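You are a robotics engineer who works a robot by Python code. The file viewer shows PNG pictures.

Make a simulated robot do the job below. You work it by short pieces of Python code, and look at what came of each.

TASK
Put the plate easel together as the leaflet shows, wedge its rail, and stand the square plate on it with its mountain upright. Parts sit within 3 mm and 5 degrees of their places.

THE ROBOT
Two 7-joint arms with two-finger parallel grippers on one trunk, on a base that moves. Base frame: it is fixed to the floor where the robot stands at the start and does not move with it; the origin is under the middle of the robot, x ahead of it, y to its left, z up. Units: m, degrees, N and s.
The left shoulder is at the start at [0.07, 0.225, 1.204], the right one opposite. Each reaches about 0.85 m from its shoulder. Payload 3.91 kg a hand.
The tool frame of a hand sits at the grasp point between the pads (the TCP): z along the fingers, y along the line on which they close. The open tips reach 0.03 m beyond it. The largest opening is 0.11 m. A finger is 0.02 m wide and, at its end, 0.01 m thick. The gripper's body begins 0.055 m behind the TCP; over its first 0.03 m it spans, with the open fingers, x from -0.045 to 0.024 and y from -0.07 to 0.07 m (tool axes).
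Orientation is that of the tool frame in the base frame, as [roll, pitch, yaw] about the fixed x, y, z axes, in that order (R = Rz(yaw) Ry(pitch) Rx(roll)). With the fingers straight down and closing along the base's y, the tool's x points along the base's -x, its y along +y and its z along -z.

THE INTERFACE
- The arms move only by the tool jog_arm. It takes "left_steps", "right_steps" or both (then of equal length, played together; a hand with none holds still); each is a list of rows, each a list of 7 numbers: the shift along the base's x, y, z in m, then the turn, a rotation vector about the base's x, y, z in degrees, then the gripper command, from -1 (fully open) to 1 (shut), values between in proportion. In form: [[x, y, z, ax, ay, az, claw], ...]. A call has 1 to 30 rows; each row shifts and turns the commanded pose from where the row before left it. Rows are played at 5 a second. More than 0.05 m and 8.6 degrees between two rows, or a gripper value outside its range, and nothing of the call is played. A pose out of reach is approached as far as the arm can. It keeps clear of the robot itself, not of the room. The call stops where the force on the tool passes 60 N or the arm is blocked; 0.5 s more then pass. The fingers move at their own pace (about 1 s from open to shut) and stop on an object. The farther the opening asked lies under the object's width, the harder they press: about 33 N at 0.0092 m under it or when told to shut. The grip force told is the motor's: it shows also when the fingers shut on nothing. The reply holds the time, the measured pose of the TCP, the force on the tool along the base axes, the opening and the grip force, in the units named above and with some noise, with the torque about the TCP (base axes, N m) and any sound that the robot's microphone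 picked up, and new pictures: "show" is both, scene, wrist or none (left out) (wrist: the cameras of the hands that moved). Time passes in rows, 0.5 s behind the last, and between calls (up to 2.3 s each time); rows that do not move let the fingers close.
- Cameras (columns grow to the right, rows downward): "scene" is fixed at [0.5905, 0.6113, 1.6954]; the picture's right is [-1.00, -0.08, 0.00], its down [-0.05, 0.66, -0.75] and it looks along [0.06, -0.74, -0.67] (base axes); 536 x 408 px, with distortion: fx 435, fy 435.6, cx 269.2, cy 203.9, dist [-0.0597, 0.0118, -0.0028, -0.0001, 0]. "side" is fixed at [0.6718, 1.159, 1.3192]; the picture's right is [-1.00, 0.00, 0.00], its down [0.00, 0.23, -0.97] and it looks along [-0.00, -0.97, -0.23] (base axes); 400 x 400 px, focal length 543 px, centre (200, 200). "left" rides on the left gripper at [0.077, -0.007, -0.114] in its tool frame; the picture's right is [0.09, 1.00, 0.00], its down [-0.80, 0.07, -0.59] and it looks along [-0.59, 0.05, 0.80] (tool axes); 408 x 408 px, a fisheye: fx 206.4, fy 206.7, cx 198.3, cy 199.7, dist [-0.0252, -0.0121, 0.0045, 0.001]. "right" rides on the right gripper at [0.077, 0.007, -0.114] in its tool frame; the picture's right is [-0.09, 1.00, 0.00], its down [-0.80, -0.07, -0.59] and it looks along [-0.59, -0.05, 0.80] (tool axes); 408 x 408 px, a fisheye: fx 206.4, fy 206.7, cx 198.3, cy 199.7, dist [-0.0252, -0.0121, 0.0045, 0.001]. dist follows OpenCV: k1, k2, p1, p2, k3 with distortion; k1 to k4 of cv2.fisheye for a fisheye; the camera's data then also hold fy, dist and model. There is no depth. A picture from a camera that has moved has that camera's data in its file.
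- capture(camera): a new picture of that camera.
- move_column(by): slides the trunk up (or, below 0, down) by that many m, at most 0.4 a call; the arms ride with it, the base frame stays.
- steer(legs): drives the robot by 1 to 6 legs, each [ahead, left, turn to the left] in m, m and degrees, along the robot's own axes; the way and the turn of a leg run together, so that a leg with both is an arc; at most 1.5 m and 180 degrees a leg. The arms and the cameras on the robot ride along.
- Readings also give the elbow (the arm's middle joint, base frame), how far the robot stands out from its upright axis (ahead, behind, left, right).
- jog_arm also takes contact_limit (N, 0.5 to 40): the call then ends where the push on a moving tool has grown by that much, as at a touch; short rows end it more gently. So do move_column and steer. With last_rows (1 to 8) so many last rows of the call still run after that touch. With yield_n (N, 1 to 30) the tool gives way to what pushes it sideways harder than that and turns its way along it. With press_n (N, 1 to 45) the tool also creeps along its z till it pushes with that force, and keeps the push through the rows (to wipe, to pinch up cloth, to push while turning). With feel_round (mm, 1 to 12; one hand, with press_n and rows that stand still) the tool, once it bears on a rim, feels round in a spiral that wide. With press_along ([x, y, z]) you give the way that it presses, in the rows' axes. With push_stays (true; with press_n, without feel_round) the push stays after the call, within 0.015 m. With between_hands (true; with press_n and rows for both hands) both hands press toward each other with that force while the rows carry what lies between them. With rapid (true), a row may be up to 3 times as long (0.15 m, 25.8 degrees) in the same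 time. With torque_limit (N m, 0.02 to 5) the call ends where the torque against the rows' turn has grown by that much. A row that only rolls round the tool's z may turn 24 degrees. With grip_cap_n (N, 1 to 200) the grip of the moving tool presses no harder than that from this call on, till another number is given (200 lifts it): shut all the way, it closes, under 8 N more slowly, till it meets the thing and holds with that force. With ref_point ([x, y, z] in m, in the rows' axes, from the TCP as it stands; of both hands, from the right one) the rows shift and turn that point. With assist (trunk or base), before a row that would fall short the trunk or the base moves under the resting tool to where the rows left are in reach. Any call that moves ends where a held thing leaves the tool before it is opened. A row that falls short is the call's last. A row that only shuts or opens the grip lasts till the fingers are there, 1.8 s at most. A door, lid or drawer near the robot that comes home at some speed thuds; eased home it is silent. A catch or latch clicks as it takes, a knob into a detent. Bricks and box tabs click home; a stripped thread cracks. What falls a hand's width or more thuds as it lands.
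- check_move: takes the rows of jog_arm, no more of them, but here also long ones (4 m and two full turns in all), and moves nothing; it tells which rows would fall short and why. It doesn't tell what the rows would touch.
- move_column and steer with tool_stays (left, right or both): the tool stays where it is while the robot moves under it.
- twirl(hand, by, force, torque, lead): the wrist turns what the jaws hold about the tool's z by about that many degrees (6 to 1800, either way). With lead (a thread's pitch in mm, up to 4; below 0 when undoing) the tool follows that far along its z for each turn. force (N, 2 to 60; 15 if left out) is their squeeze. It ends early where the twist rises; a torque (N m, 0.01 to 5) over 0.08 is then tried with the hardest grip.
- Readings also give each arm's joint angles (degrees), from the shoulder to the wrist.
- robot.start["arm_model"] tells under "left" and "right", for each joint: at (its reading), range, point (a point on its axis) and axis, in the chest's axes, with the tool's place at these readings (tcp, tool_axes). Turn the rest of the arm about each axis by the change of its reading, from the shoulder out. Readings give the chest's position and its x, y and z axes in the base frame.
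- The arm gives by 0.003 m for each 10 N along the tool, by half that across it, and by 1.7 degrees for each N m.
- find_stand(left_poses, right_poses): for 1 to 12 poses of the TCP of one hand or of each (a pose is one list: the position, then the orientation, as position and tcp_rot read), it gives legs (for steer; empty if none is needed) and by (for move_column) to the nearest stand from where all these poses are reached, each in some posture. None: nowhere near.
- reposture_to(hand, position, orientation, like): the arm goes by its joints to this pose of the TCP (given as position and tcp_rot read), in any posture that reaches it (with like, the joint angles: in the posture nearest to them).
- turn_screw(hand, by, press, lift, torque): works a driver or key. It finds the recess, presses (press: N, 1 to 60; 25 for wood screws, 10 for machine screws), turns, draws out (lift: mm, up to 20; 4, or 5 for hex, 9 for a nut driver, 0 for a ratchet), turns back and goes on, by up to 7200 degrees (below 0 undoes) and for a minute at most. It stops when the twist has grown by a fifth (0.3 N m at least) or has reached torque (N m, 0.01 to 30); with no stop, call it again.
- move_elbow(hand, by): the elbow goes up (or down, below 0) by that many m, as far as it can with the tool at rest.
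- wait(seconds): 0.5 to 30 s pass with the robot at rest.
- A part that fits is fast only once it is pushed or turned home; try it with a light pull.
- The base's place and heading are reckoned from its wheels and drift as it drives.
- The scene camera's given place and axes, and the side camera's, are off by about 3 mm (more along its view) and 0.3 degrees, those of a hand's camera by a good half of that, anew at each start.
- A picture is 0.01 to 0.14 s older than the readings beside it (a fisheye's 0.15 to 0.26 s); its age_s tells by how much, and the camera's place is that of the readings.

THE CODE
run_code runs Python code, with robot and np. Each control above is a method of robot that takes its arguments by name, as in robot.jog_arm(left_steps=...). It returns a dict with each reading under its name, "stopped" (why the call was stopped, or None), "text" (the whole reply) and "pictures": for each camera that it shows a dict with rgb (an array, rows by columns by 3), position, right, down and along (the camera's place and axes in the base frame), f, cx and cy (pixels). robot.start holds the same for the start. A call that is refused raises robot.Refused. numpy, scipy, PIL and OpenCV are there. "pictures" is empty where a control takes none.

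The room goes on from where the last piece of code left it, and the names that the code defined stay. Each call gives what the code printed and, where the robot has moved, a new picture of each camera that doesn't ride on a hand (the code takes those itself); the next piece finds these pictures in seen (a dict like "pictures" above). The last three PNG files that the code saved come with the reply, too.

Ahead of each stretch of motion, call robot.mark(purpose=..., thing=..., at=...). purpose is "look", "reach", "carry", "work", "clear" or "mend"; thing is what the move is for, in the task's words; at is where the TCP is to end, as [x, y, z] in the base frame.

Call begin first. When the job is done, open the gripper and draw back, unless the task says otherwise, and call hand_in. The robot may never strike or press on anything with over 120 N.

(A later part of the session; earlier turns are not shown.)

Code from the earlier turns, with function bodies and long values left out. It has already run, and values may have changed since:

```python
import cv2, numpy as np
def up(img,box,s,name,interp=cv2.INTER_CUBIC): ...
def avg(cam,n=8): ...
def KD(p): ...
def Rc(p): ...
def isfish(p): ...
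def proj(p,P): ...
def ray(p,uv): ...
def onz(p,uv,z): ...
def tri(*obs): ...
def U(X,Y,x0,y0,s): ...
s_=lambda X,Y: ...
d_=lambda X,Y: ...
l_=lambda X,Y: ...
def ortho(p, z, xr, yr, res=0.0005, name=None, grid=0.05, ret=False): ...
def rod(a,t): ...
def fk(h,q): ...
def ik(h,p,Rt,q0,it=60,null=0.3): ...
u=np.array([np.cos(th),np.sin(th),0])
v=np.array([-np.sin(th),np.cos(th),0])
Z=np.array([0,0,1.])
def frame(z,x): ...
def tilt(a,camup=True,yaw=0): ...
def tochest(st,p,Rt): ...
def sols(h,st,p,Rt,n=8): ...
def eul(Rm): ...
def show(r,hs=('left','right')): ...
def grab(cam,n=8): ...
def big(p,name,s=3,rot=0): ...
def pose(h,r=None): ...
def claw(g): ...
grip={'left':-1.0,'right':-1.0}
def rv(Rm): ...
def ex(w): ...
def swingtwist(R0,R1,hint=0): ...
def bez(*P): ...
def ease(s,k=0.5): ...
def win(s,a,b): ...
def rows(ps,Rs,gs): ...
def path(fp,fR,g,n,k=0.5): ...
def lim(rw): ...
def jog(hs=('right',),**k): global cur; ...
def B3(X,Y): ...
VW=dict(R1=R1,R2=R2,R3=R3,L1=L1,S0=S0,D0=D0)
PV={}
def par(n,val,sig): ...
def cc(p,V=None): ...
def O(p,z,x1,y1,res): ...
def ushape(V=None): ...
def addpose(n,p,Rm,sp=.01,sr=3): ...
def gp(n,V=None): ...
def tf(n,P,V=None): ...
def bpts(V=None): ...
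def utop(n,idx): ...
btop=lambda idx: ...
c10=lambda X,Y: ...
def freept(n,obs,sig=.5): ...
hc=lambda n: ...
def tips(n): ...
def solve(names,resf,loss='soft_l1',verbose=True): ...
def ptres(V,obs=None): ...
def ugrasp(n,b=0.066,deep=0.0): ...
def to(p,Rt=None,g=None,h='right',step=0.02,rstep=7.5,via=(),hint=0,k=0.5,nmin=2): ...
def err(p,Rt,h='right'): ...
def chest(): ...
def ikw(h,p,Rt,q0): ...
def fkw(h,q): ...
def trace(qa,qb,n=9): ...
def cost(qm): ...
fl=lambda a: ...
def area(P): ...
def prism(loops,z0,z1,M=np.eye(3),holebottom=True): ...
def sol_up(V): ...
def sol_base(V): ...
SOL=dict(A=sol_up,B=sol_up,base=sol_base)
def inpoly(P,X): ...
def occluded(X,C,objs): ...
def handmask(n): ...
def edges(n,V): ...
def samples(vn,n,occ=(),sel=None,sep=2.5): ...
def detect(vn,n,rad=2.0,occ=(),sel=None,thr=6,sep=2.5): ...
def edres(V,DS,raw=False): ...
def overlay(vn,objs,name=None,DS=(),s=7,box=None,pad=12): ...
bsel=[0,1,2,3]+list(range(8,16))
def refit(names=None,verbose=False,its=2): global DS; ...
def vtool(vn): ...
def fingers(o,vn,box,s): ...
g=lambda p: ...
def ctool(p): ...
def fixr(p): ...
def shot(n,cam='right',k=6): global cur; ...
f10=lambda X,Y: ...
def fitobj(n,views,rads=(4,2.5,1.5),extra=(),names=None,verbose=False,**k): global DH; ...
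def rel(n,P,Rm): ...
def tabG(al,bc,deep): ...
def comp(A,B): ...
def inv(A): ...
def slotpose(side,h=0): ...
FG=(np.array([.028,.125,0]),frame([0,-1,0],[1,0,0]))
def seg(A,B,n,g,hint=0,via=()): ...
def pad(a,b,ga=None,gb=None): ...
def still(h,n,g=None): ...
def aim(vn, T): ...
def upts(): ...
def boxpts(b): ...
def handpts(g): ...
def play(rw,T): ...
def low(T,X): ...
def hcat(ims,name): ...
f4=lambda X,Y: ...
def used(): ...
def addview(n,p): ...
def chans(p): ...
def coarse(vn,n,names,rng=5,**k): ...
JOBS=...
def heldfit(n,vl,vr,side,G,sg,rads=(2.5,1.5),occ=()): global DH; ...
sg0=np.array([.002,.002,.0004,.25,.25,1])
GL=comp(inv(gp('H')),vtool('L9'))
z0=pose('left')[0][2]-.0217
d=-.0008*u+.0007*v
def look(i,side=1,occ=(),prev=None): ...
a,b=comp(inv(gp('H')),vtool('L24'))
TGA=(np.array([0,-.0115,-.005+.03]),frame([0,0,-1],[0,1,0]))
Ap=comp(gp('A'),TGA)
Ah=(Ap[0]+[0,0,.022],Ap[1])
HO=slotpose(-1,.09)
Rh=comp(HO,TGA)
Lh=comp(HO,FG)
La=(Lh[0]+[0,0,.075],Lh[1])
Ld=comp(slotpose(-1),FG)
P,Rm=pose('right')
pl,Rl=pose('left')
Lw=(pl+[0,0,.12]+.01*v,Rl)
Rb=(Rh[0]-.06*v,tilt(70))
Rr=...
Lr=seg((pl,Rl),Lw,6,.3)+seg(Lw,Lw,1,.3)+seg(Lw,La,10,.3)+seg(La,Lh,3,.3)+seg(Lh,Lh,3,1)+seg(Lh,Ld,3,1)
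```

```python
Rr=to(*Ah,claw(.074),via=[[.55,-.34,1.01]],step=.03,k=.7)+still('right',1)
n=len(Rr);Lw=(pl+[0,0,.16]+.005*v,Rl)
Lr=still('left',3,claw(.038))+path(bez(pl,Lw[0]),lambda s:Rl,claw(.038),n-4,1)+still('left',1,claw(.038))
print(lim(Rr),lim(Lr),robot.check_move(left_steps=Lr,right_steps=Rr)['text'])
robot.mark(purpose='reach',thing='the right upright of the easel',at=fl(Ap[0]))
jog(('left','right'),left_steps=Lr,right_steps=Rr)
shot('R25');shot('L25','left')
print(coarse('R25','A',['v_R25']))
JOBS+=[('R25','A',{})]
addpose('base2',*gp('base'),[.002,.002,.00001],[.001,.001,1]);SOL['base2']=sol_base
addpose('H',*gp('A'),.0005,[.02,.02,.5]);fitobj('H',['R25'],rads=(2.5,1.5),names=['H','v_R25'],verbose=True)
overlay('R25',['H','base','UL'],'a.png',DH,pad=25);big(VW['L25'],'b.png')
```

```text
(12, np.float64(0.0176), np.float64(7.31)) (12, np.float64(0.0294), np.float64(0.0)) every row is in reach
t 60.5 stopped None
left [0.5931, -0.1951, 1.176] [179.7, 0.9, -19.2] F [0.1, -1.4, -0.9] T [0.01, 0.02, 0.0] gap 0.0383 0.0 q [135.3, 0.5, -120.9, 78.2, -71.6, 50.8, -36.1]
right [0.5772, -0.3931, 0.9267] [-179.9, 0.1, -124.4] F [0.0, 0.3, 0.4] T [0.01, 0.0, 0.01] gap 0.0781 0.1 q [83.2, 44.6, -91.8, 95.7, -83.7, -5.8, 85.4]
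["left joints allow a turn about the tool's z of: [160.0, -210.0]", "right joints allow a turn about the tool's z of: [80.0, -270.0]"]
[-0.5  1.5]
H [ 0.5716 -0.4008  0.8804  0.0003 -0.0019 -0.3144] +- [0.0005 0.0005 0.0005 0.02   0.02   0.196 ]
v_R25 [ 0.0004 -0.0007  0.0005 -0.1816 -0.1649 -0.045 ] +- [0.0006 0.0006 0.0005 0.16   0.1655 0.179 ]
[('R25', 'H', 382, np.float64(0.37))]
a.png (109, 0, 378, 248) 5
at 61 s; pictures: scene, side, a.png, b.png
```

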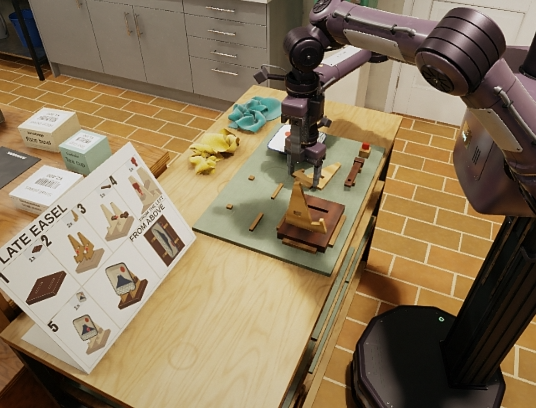

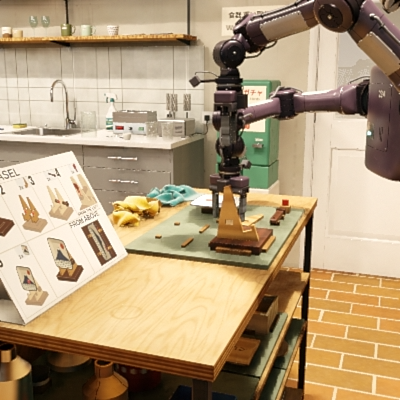

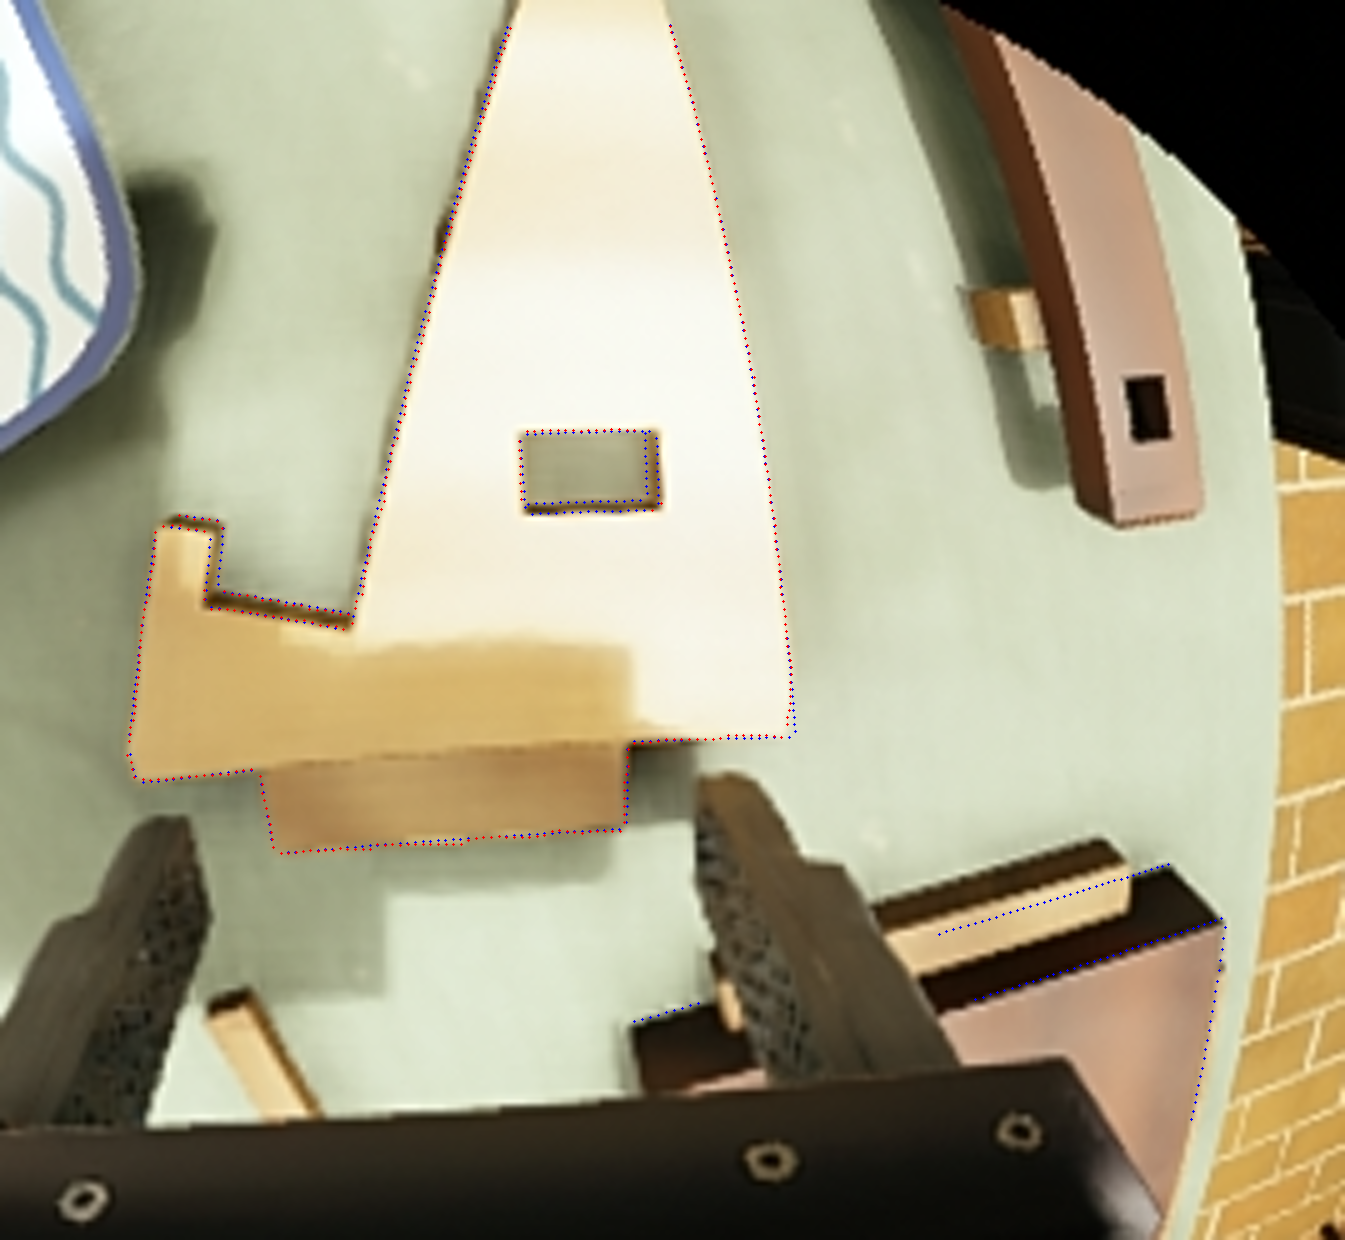

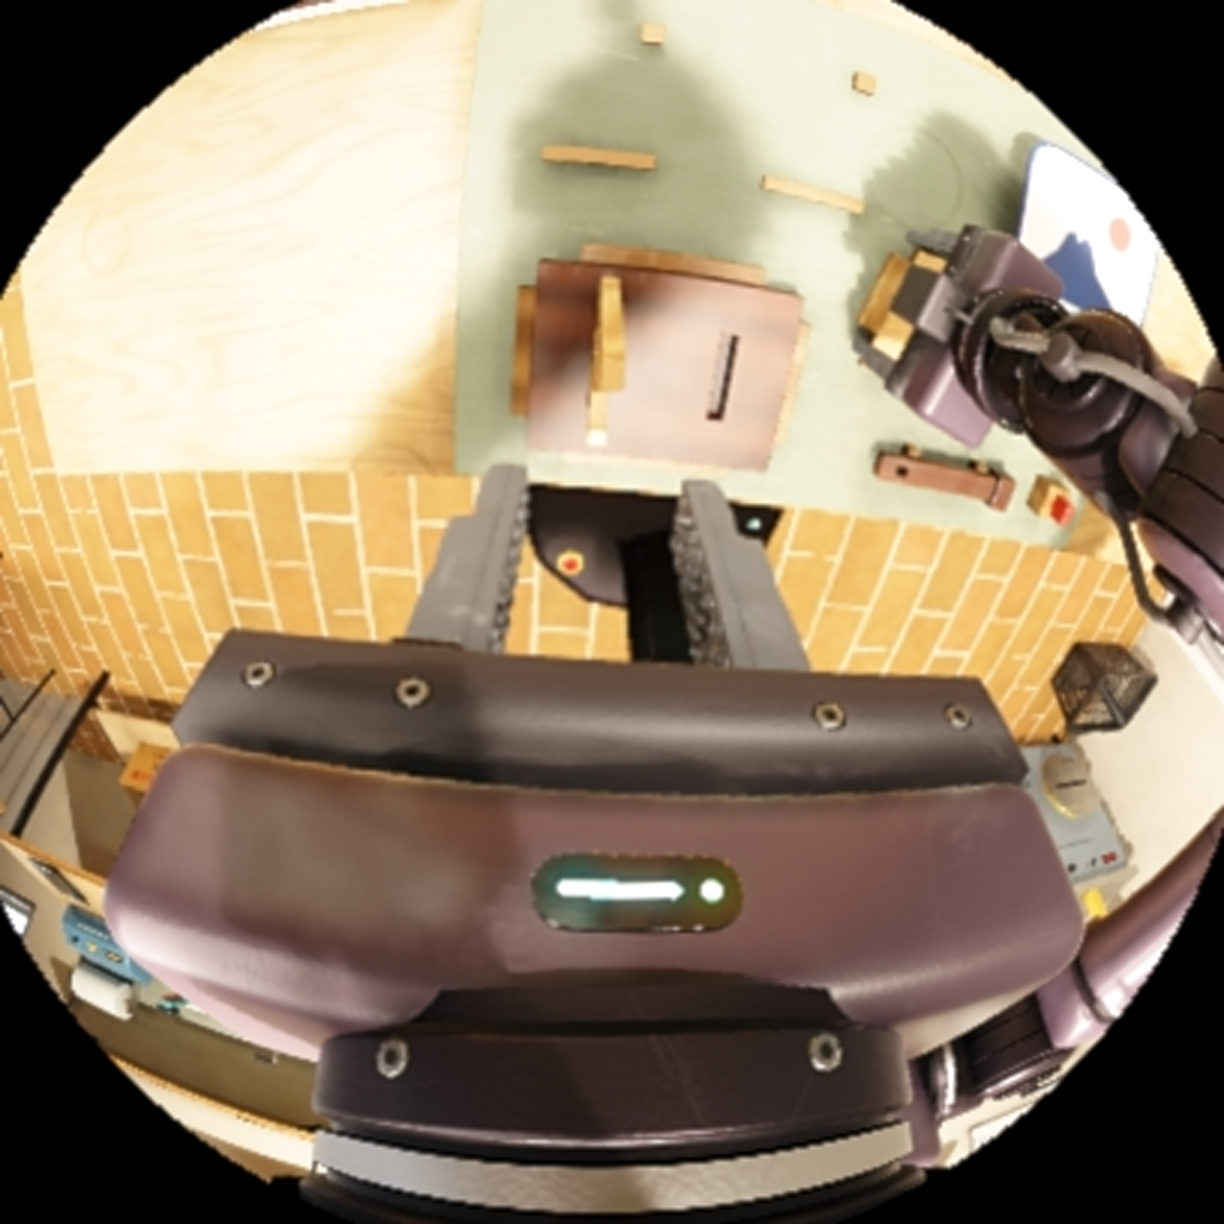

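```python
cur=VW['L25']['r']
TGA=(np.array([0,-.012,-.005+.03]),TGA[1]);T=aim('R25',comp(gp('H'),TGA))
rw=to(T[0]+[0,0,.002],T[1],claw(.072),via=[T[0]+[0,0,.016],T[0]+[0,0,.01]],step=.006)+[[0,0,-.001,0,0,0,claw(.072)]]*4
print(robot.check_move(right_steps=rw)['text'])
jog(right_steps=rw,contact_limit=2.5);shot('R26')
PV['v_R26']=PV['v_R25'].copy();fitobj('H',['R26'],rads=(3,2,1.5),names=['v_R26'])
P,Rm=comp(inv(gp('H')),vtool('R26'));print('tips in part',(P+Rm@[0,0,.03])*1e3,rv(Rm@TGA[1].T))
overlay('R26',['H'],'a.png',DH,pad=35);
```

```text
every row is in reach
t 62.7 stopped stopped in row 8 (right hand): the force on the tool changed by as much as was asked; the commanded pose now lies on the row's line, as far along as the tool got
right [0.5793, -0.3912, 0.9046] [179.9, 0.1, -124.4] F [0.1, 0.3, -0.2] T [0.0, -0.04, -0.02] gap 0.0718 0.0 q [89.8, 42.7, -104.8, 95.4, -74.9, -1.7, 86.8]
["right joints allow a turn about the tool's z of: [90.0, -270.0]", "stopped in row 8 (right hand): the force on the tool changed by as much as was asked; the commanded pose now lies on the row's line, as far along as the tool got"]
[('R26', 'H', 413, np.float64(0.4))]
tips in part [ -0.1118 -13.387   -4.9726] [-0.0718 -0.2565  0.4076]
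a.png (90, 0, 310, 215) 6
at 63 s; pictures: scene, side, a.png
```

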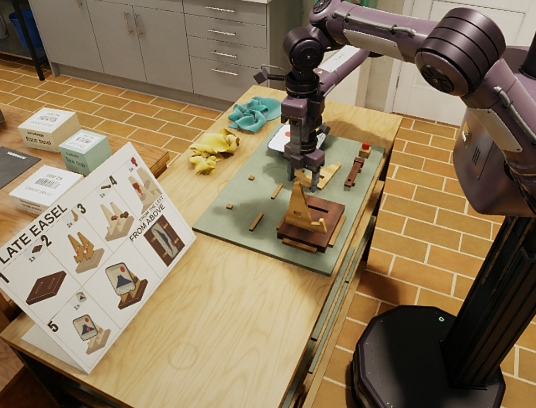

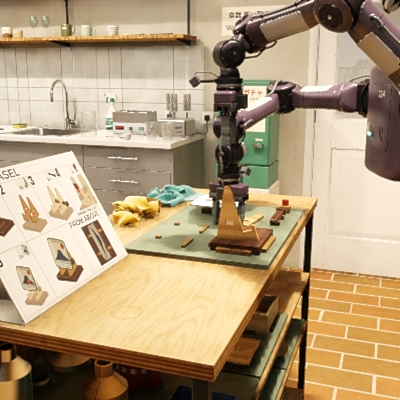

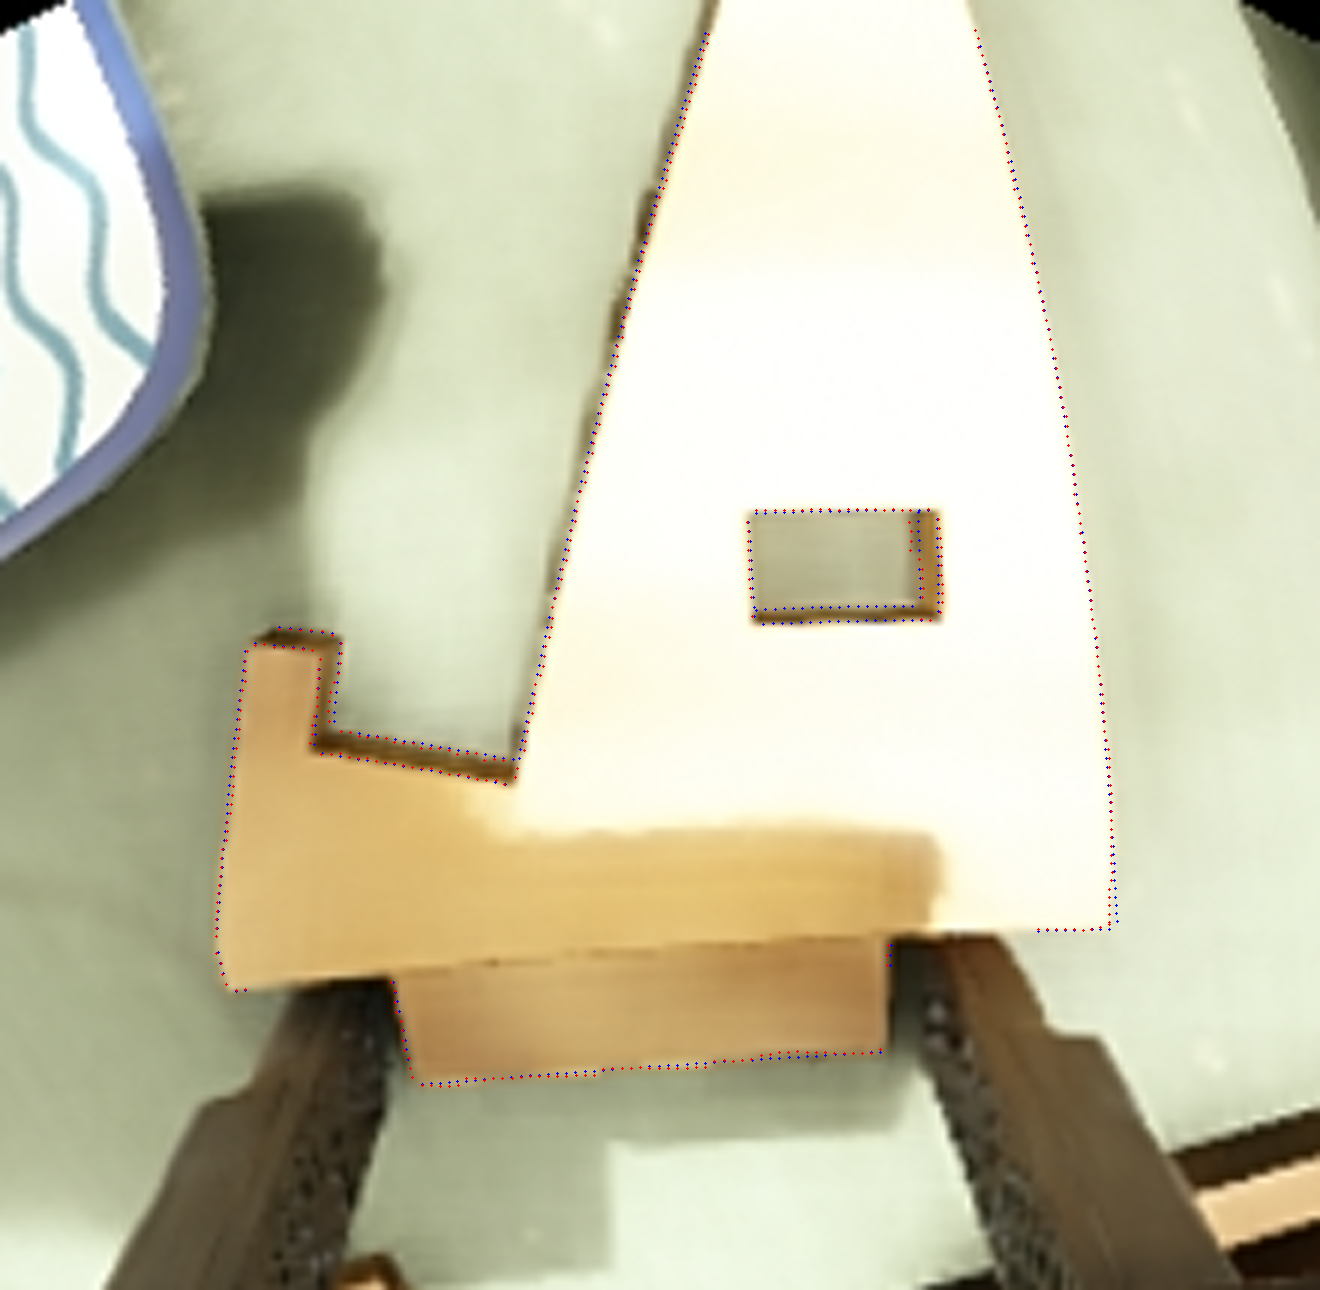

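```python
d=gp('H')[1][:,1]*.002
jog(right_steps=[fl(d+[0,0,.0001])+[0,0,0,claw(.072)],[0]*6+[1]]);shot('R27')
PV['v_R27']=PV['v_R26'].copy();addpose('H',*gp('H'),.002,2);fitobj('H',['R27'],rads=(3,2,1.5))
P,Rm=comp(inv(gp('H')),vtool('R27'));print('tips in part',(P+Rm@[0,0,.03])*1e3,rv(Rm@TGA[1].T));GR=(P,Rm)
if abs(cur['right_finger_gap']-.059)<.003:
    robot.mark(purpose='carry',thing='the right upright of the easel',at=fl(Rh[0]))
    jog(right_steps=[[0,0,.003,0,0,0,1]]*4);shot('R28')
    PV['v_R28']=PV['v_R26'].copy();addpose('H',*comp(vtool('R28'),inv(GR)),.002,2);fitobj('H',['R28'],rads=(3,2,1.5))
    P,Rm=comp(inv(gp('H')),vtool('R28'));print('tips in part',(P+Rm@[0,0,.03])*1e3,rv(Rm@TGA[1].T))
    overlay('R28',['H'],'a.png',DH,pad=35,s=4)
```

```text
t 64.4 stopped None
right [0.5769, -0.3943, 0.9054] [-180.0, 0.1, -124.7] F [-0.4, 1.2, -0.3] T [0.01, 0.0, 0.05] gap 0.0587 33.1 q [91.2, 42.9, -106.9, 96.1, -73.7, -1.1, 87.8]
["right joints allow a turn about the tool's z of: [90.0, -270.0]"]
[('R27', 'H', 437, np.float64(0.38))]
tips in part [ -0.2549 -10.34    -5.0966] [ 0.0858 -0.762  -0.1025]
t 65.7 stopped None
right [0.5769, -0.3934, 0.9173] [-179.9, 0.1, -124.7] F [-0.2, 0.5, -0.2] T [0.03, -0.03, -0.01] gap 0.0587 32.5 q [96.7, 42.2, -112.2, 97.7, -71.6, 2.2, 89.7]
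["right joints allow a turn about the tool's z of: [80.0, -270.0]"]
[('R28', 'H', 438, np.float64(0.36))]
tips in part [ -0.2905 -10.432   -4.9047] [-0.327  -0.7321 -0.1453]
a.png (91, 0, 310, 218) 4
at 66 s; pictures: scene, side, a.png
```

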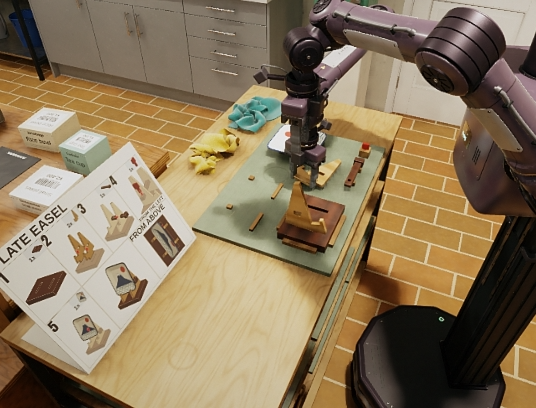

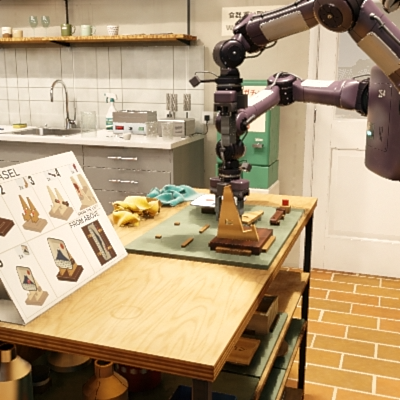

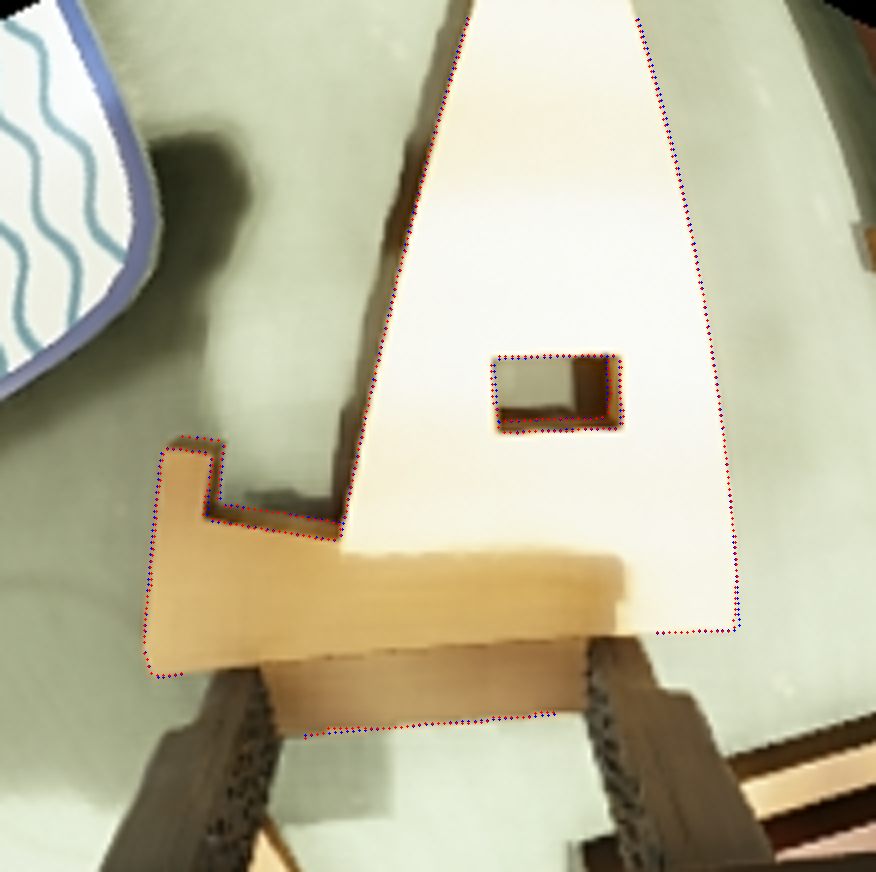

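```python
GR=(np.array([0,-.0104,.025]),TGA[1]);P,Rm=pose('right');W0=comp((P,Rm),inv(GR))
HO=slotpose(-1,.085);Rh=comp(HO,GR);Lh=comp(HO,FG);La=(Lh[0]+[0,0,.075],Lh[1])
yw=(np.degrees(np.arctan2(HO[1][1,0],HO[1][0,0])-np.arctan2(W0[1][1,0],W0[1][0,0])))%360
def fr(s): return rod(Z,yw*ease(np.clip((s-.08)/.92,0,1),.1))@W0[1]@ex([90*ease(np.clip((s-.3)/.7,0,1),.1),0,0])@GR[1]
fp=bez(P,P+[0,0,.075],[.56,-.37,.98],Rh[0])
rw=path(fp,fr,1,32,.1);pl,Rl=pose('left')
Lr=path(lambda s:bez(pl,La[0])(win(s,.55,1)),lambda s:swingtwist(Rl,La[1])(win(s,.55,1)),claw(.038),32,0)
print(yw,lim(rw),rv(fr(1)@Rh[1].T))
for T,TL in list(zip(play(rw,(P,Rm)),play(Lr,(pl,Rl))))[::2]:
    W=comp(T,inv(GR));X=upts()@W[1].T+W[0];print(T[0],'part low',low(W,upts()),'max v',(X@v).max().round(3),'max z',X[:,2].max().round(3),'hand',low(T,handpts(.06))[2].round(3))
def merge(rw,k):
    Ts=play(rw,(np.zeros(3),np.eye(3)));ix=list(range(0,len(rw),k))+[len(rw)];return rows([Ts[i][0] for i in ix],[Ts[i][1] for i in ix],[rw[max(0,i-1)][6] for i in ix])
print(robot.check_move(left_steps=merge(Lr,2),right_steps=merge(rw,2))['text'])
```

```text
194.9388361342898 (32, np.float64(0.0073), np.float64(8.5)) [-0.0682  0.0706  0.    ]
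[ 0.5782 -0.3918  0.9188] part low [ 0.4622 -0.49    0.8891] max v -0.165 max z 0.898 hand 0.889
[ 0.578  -0.3916  0.9309] part low [ 0.462  -0.4898  0.9011] max v -0.165 max z 0.91 hand 0.901
[ 0.5775 -0.3909  0.9416] part low [ 0.4745 -0.5026  0.9119] max v -0.168 max z 0.921 hand 0.912
[ 0.5765 -0.3895  0.951 ] part low [ 0.4995 -0.5205  0.9212] max v -0.169 max z 0.931 hand 0.921
[ 0.5751 -0.3875  0.9589] part low [ 0.5293 -0.5324  0.9291] max v -0.161 max z 0.938 hand 0.929
[ 0.5732 -0.3847  0.9653] part low [ 0.5425 -0.3851  0.9358] max v -0.154 max z 0.946 hand 0.935
[ 0.5709 -0.381   0.9704] part low [ 0.543  -0.3925  0.9404] max v -0.144 max z 0.972 hand 0.939
[ 0.5682 -0.3764  0.9742] part low [ 0.5467 -0.3978  0.9442] max v -0.131 max z 0.997 hand 0.943
[ 0.565  -0.3707  0.9767] part low [ 0.5531 -0.3994  0.9475] max v -0.119 max z 1.022 hand 0.945
[ 0.5614 -0.3641  0.9782] part low [ 0.5611 -0.3964  0.9505] max v -0.107 max z 1.045 hand 0.948
[ 0.5574 -0.3563  0.9788] part low [ 0.5693 -0.3882  0.9532] max v -0.094 max z 1.065 hand 0.95
[ 0.553  -0.3475  0.9787] part low [ 0.5761 -0.375   0.9558] max v -0.084 max z 1.083 hand 0.952
[ 0.5483 -0.3376  0.9781] part low [ 0.5803 -0.3576  0.9583] max v -0.073 max z 1.098 hand 0.954
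[ 0.5434 -0.3266  0.9771] part low [ 0.5812 -0.3373  0.9607] max v -0.067 max z 1.109 hand 0.956
[ 0.5382 -0.3148  0.9759] part low [ 0.5788 -0.3154  0.9631] max v -0.065 max z 1.117 hand 0.946
[ 0.5328 -0.3021  0.9746] part low [ 0.5734 -0.293   0.9655] max v -0.066 max z 1.122 hand 0.937
[ 0.5273 -0.2887  0.9735] part low [ 0.5657 -0.2711  0.9677] max v -0.068 max z 1.125 hand 0.929
every row is in reach
at 66 s; pictures: scene, side
```

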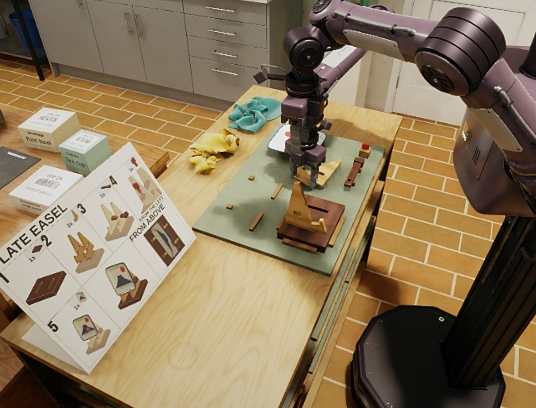

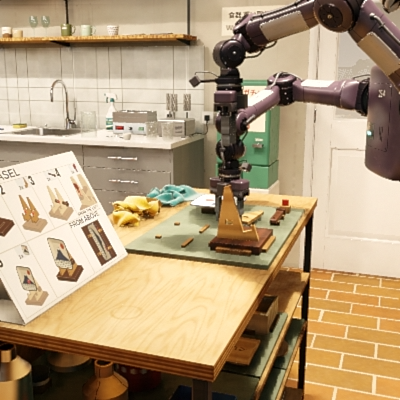

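```python
rw=merge(rw[:4],2)+rw[4:];Lr=merge(Lr[:4],2)+Lr[4:];print(lim(rw),lim(Lr))
jog(('left','right'),left_steps=Lr,right_steps=rw)
shot('R29');shot('L29','left')
addpose('H',*comp(vtool('R29'),inv(GR)),.002,1.5);fitobj('H',['R29'],rads=(3,2,1.5))
P,Rm=comp(inv(gp('H')),vtool('R29'));print('tips in part',(P+Rm@[0,0,.03])*1e3,rv(Rm@TGA[1].T))
overlay('R29',['H'],'a.png',DH,pad=35,s=4);overlay('L29',['H','base','UL'],'c.png',pad=25);
```

```text
(30, np.float64(0.0121), np.float64(8.5)) (30, np.float64(0.0074), np.float64(0.09))
t 72.2 stopped None
left [0.5619, -0.2751, 1.1827] [-180.0, 0.0, -19.6] F [0.1, 0.2, 0.5] T [-0.01, 0.01, 0.03] gap 0.0383 0.1 q [137.1, -10.1, -117.8, 73.2, -69.2, 54.4, -27.9]
right [0.5264, -0.2923, 0.972] [-64.4, -89.8, -45.2] F [-0.6, -0.2, -1.2] T [-0.01, -0.03, 0.04] gap 0.0587 33.2 q [68.2, 66.3, -121.0, 108.8, 32.2, 32.3, -117.4]
["left joints allow a turn about the tool's z of: [120.0, -210.0]", "right joints allow a turn about the tool's z of: [300.0, -60.0]"]
[('R29', 'H', 427, np.float64(0.63))]
tips in part [ -0.4116 -10.1986  -4.1083] [-1.6324 -0.9168 -0.0942]
a.png (92, 0, 310, 218) 4
c.png (108, 60, 248, 191) 7
at 72 s; pictures: scene, side, a.png, c.png
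```

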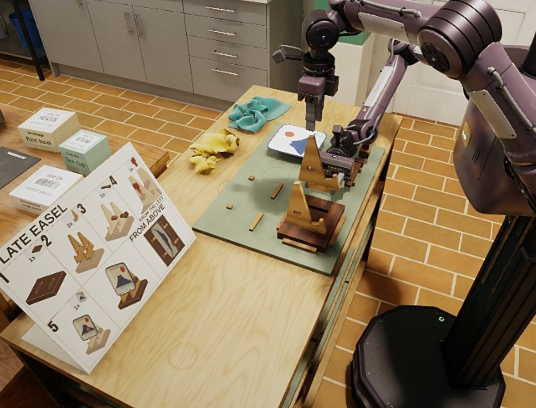

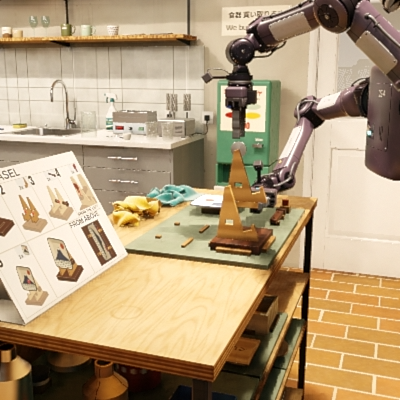

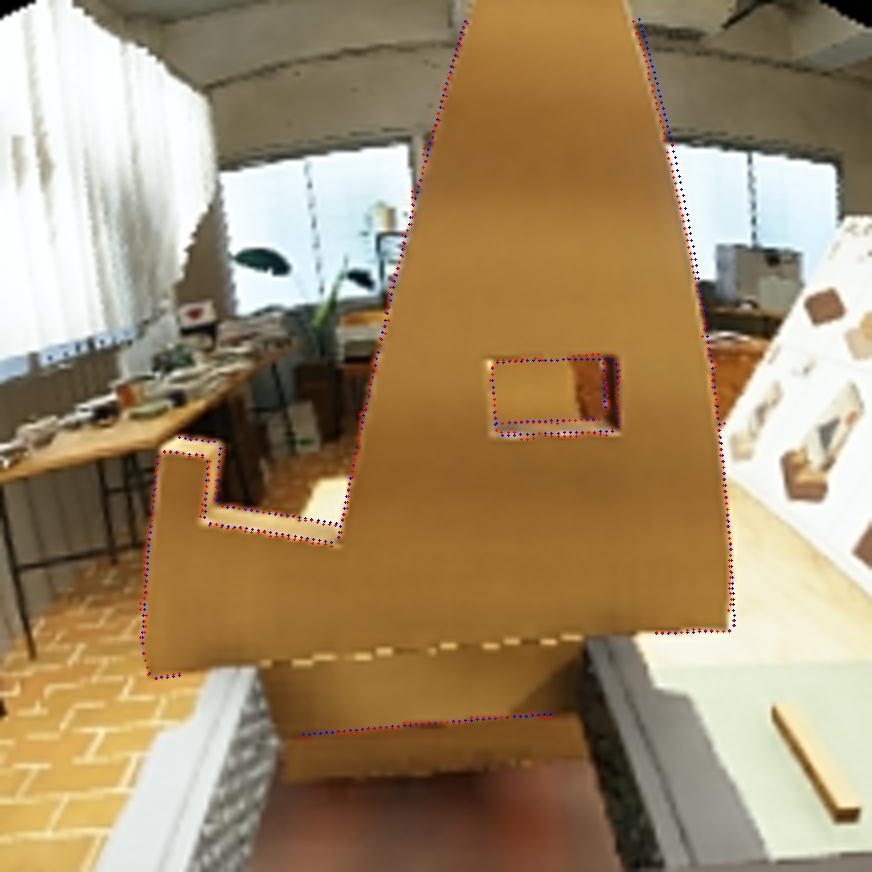

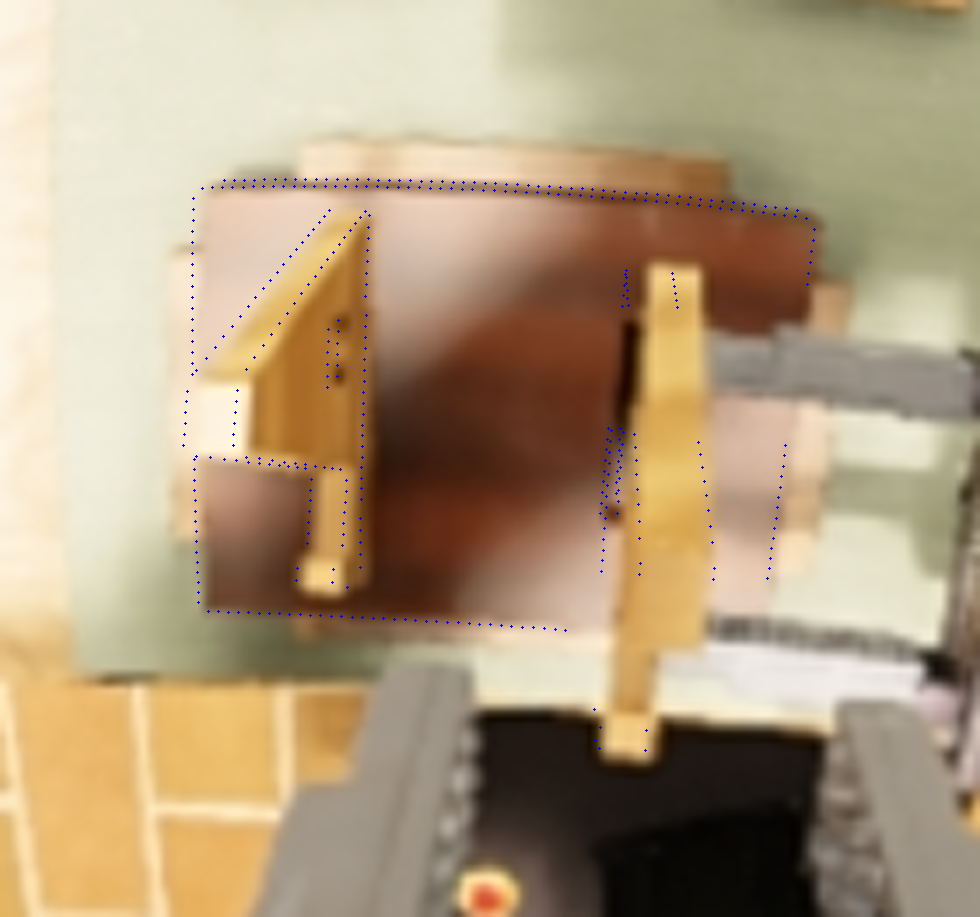

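```python
addpose('H',*comp(vtool('R29'),inv(GR)),.002,1.)
T=comp(gp('H'),FG);Lr=to(*T,h='left',step=.02,k=1)+still('left',1);print(lim(Lr),robot.check_move(left_steps=Lr)['text'])
robot.mark(purpose='reach',thing='the right upright, by its spire',at=fl(T[0]))
jog(('left','right'),left_steps=Lr)
shot('R30');shot('L30','left');VW['R30']['r']=cur
print(coarse('L30','base',['v_L30'],sel=bsel,occ=['H','UL']))
addpose('H',*comp(vtool('R30'),inv(GR)),.002,.7)
print(coarse('L30','H',['H']),coarse('R30','H',['v_R30']))
fitobj('H',['R30','L30'],rads=(3,2.5,1.5),extra=[('L30','base',dict(sel=[0,1,2],occ=['H','UL']))],names=['H','v_R30','v_L30'],verbose=True,sep=1.5)
a,b=comp(inv(gp('H')),vtool('L30'));print('left in part',a*1e3,rv(b@FG[1].T))
overlay('R30',['H'],'b.png',DH,s=4,pad=30);overlay('L30',['H','base','UL'],'c.png',DH,pad=25);
```

```text
(7, np.float64(0.0185), np.float64(0.08)) every row is in reach
t 73.8 stopped None
left [0.56, -0.2746, 1.1065] [-179.7, -0.2, -19.1] F [0.5, 0.7, 0.5] T [0.02, -0.01, -0.02] gap 0.0383 0.1 q [128.2, -8.1, -116.8, 79.2, -64.9, 42.6, -21.4]
right [0.5262, -0.2925, 0.972] [-77.1, -89.6, -32.6] F [-0.4, -0.1, -0.8] T [-0.02, 0.04, -0.01] gap 0.0587 33.2 q [68.3, 66.4, -121.0, 108.9, 32.2, 32.2, -117.4]
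["left joints allow a turn about the tool's z of: [90.0, -200.0]"]
[ 0.5 -0.5]
[0.5 1. ] [1.  0.5]
H [ 0.5339 -0.2669  0.9812  0.3548 -0.245   0.5961] +- [0.0008 0.0004 0.0009 0.151  0.199  0.1883]
v_R30 [-0.0002 -0.     -0.001   0.1678 -0.114  -0.0784] +- [0.0008 0.0008 0.0006 0.1653 0.1732 0.1801]
v_L30 [ 0.0001  0.0001 -0.0004  0.003   0.1572 -0.019 ] +- [0.0008 0.0008 0.0008 0.1357 0.1292 0.1446]
[('R30', 'H', 407, np.float64(0.52)), ('L30', 'H', 54, np.float64(0.25)), ('L30', 'base', 75, np.float64(0.42))]
left in part [ 25.9426 125.4758  -1.2288] [-0.1196 -0.3825  0.159 ]
b.png (96, 0, 305, 213) 4
c.png (87, 62, 255, 225) 7
at 74 s; pictures: scene, side, b.png, c.png
```

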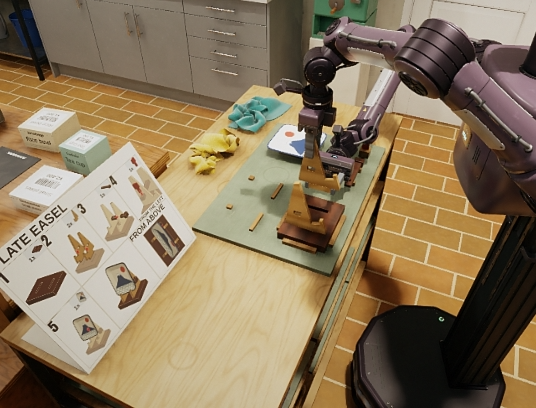

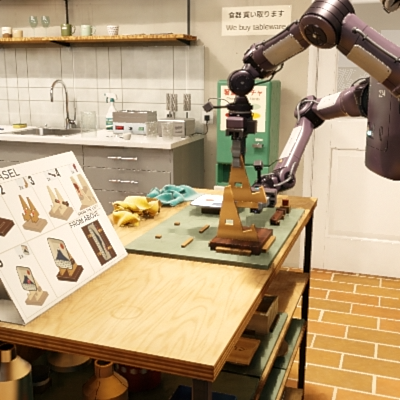

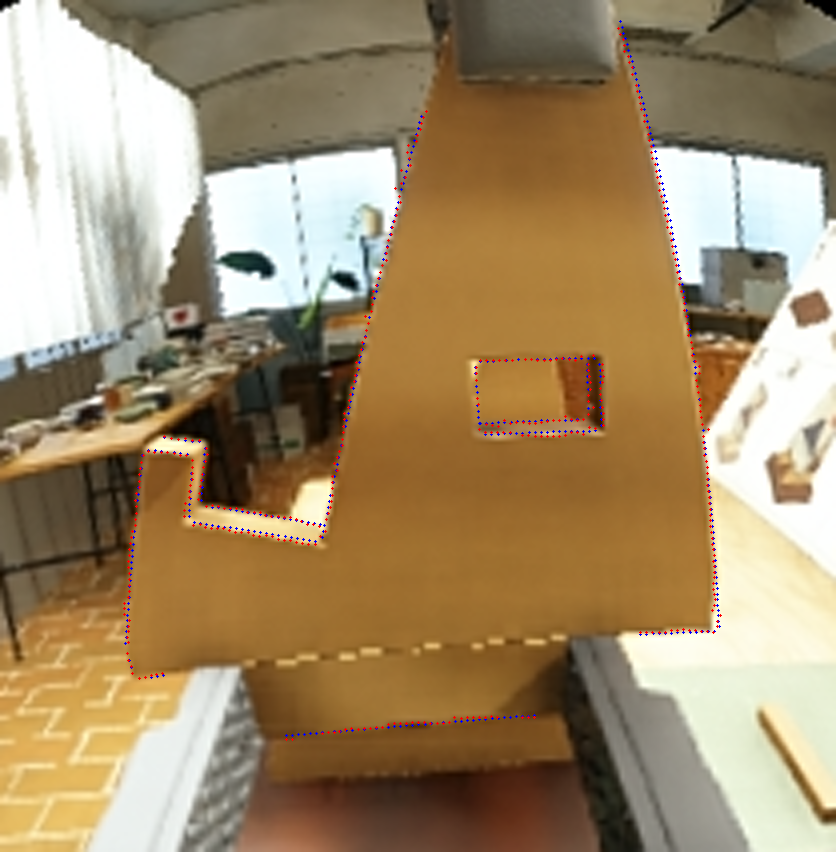

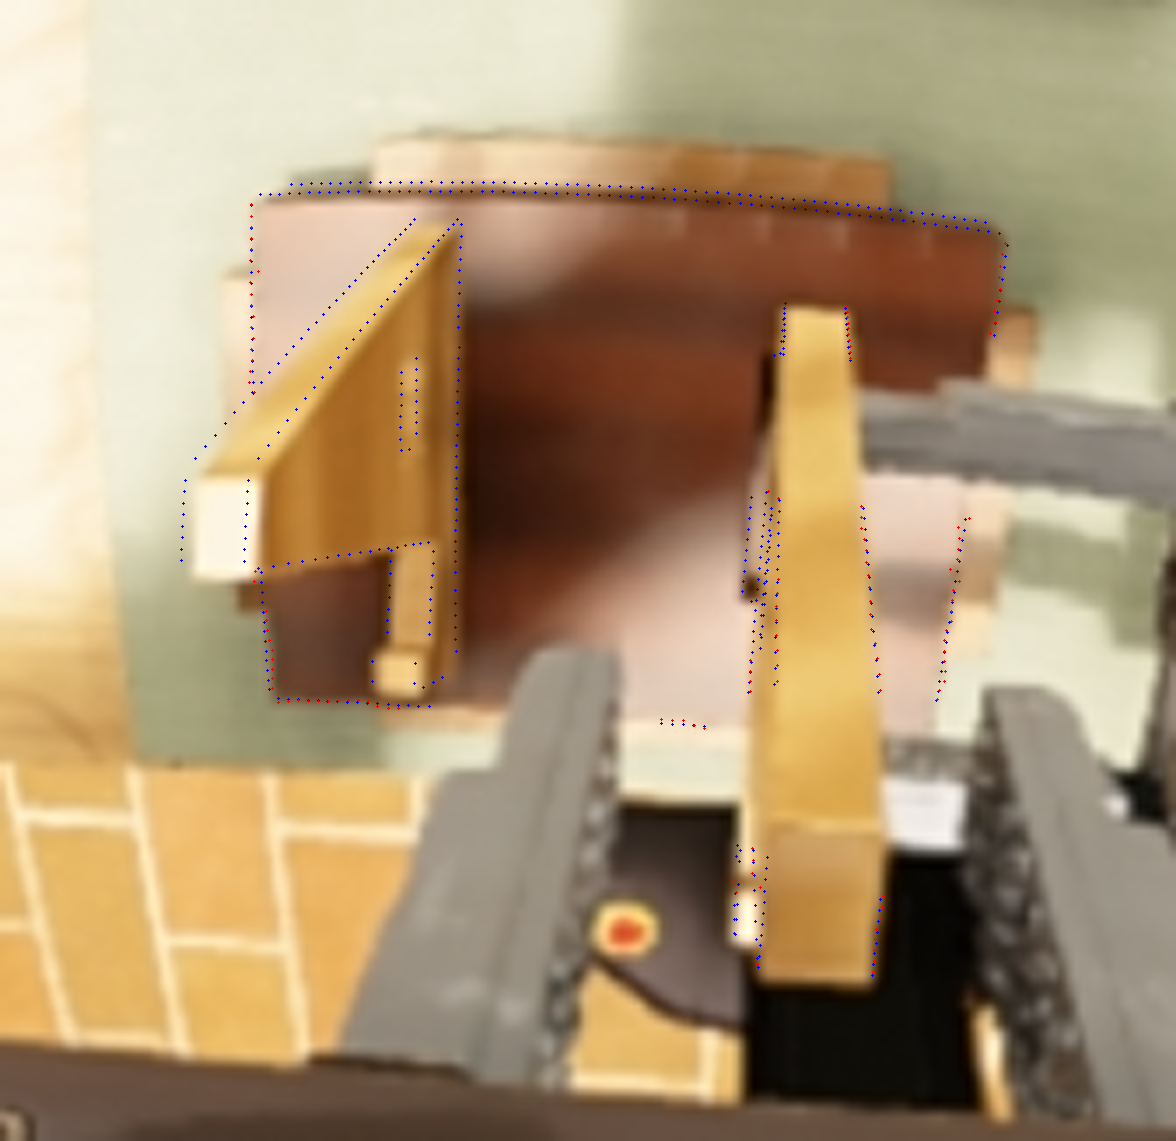

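```python
T=aim('L30',comp(gp('H'),FG));cur=VW['L30']['r']
jog(('left','right'),left_steps=to(*T,claw(.02),h='left')+[[0]*6+[1]])
if .005<cur['left_finger_gap']<.012 and cur['left_finger_force']>25:
    P,Rm=pose('right');Pb=P-.078*v-.003*Z
    T=aim('L30',comp(slotpose(-1,.020),FG))
    robot.mark(purpose='carry',thing='the right upright of the easel',at=fl(T[0]-[0,0,.02]))
    grip['right']=claw(.076);Rr=to(Pb,tilt(56),via=[P-.06*v-.004*Z],step=.02,rstep=6,k=.5)
    Lr=still('left',3)+to(*T,h='left',step=.016,k=1)+still('left',2);Lr,Rr=pad(Lr,Rr)
    for t in play(Rr,(P,Rm))[:5]: print('finger top corner in part',comp(inv(gp('H')),(t[0]+t[1]@[.01,0,.03],t[1]))[0]*1e3)
    c=robot.check_move(left_steps=Lr,right_steps=Rr)['text'];print(c)
    if c.startswith('every'):
        jog(right_steps=[[0]*6+[claw(.076)]]);jog(('left','right'),left_steps=Lr,right_steps=Rr)
        shot('R31');shot('L31','left')
        addpose('H',*comp(vtool('L31'),inv(FG)),.005,2)
        print(coarse('L31','base',['v_L31'],sel=bsel,occ=['H','UL']),coarse('R31','base',['v_R31'],sel=bsel,occ=['H','UL']))
        addpose('H',*comp(vtool('L31'),inv(FG)),.005,2)
        heldfit('H','L31','R31',-1,FG,sg0,rads=(4,2.5,1.5),occ=['UL'])
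        overlay('L31',['H','base','UL'],'c.png',DH,pad=15);overlay('R31',['H','base','UL'],'b.png',DH);
```

```text
t 74.8 stopped None
left [0.5626, -0.2761, 1.1061] [-179.9, 0.0, -19.3] F [-0.6, -0.5, 0.6] T [-0.09, 0.05, 0.0] gap 0.0093 33.7 q [128.0, -8.8, -117.2, 78.1, -64.9, 43.1, -21.9]
right [0.5263, -0.2924, 0.9719] [-70.9, -89.7, -38.9] F [1.7, 0.6, 0.5] T [0.08, 0.05, 0.04] gap 0.0587 32.6 q [68.2, 66.3, -121.0, 108.8, 32.2, 32.2, -117.3]
["left joints allow a turn about the tool's z of: [80.0, -200.0]"]
finger top corner in part [ 1.5329  0.6785 -3.4046]
finger top corner in part [ 1.4773 -1.3933  5.9292]
finger top corner in part [ 1.4003 -4.2541 18.2838]
finger top corner in part [ 1.311  -7.5433 31.7054]
finger top corner in part [  1.2182 -10.9168  44.5593]
every row is in reach
t 75.6 stopped None
right [0.526, -0.2915, 0.9715] [-129.4, -89.8, 19.8] F [0.2, 0.5, 0.5] T [0.0, 0.01, 0.02] gap 0.0759 0.6 q [68.6, 66.6, -121.1, 109.3, 31.6, 32.0, -117.6]
["right joints allow a turn about the tool's z of: [300.0, -60.0]"]
t 77.9 stopped None
left [0.5602, -0.2744, 1.0439] [-179.7, -0.2, -19.2] F [0.4, -0.2, 0.3] T [-0.01, -0.01, -0.02] gap 0.0093 32.4 q [120.9, -8.8, -119.1, 80.1, -61.4, 35.3, -19.2]
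right [0.4993, -0.3651, 0.9693] [-179.7, -55.9, 70.7] F [0.0, 1.0, -0.8] T [-0.01, 0.0, 0.04] gap 0.0759 0.1 q [91.0, 85.8, -118.5, 123.4, -21.6, 19.4, -124.4]
["left joints allow a turn about the tool's z of: [90.0, -200.0]", "right joints allow a turn about the tool's z of: [290.0, -40.0]"]
[ 0.5 -1. ] [0.  0.5]
[('L31', 'H', 43, np.float64(0.24)), ('R31', 'H', 236, np.float64(0.4)), ('R31', 'base', 174, np.float64(0.26)), ('L31', 'base', 90, np.float64(0.29))] [-0.  -0.6 -0.9 -1.  -0.2  0.7]
part in slot frame [-2.474  20.4103  0.3152] [ 0.6236  0.3552 -0.6495] tab end [-2.6559  4.4123  0.1416]
c.png (68, 77, 253, 198) 7
b.png (132, 15, 268, 187) 7
at 78 s; pictures: scene, side, c.png, b.png
```

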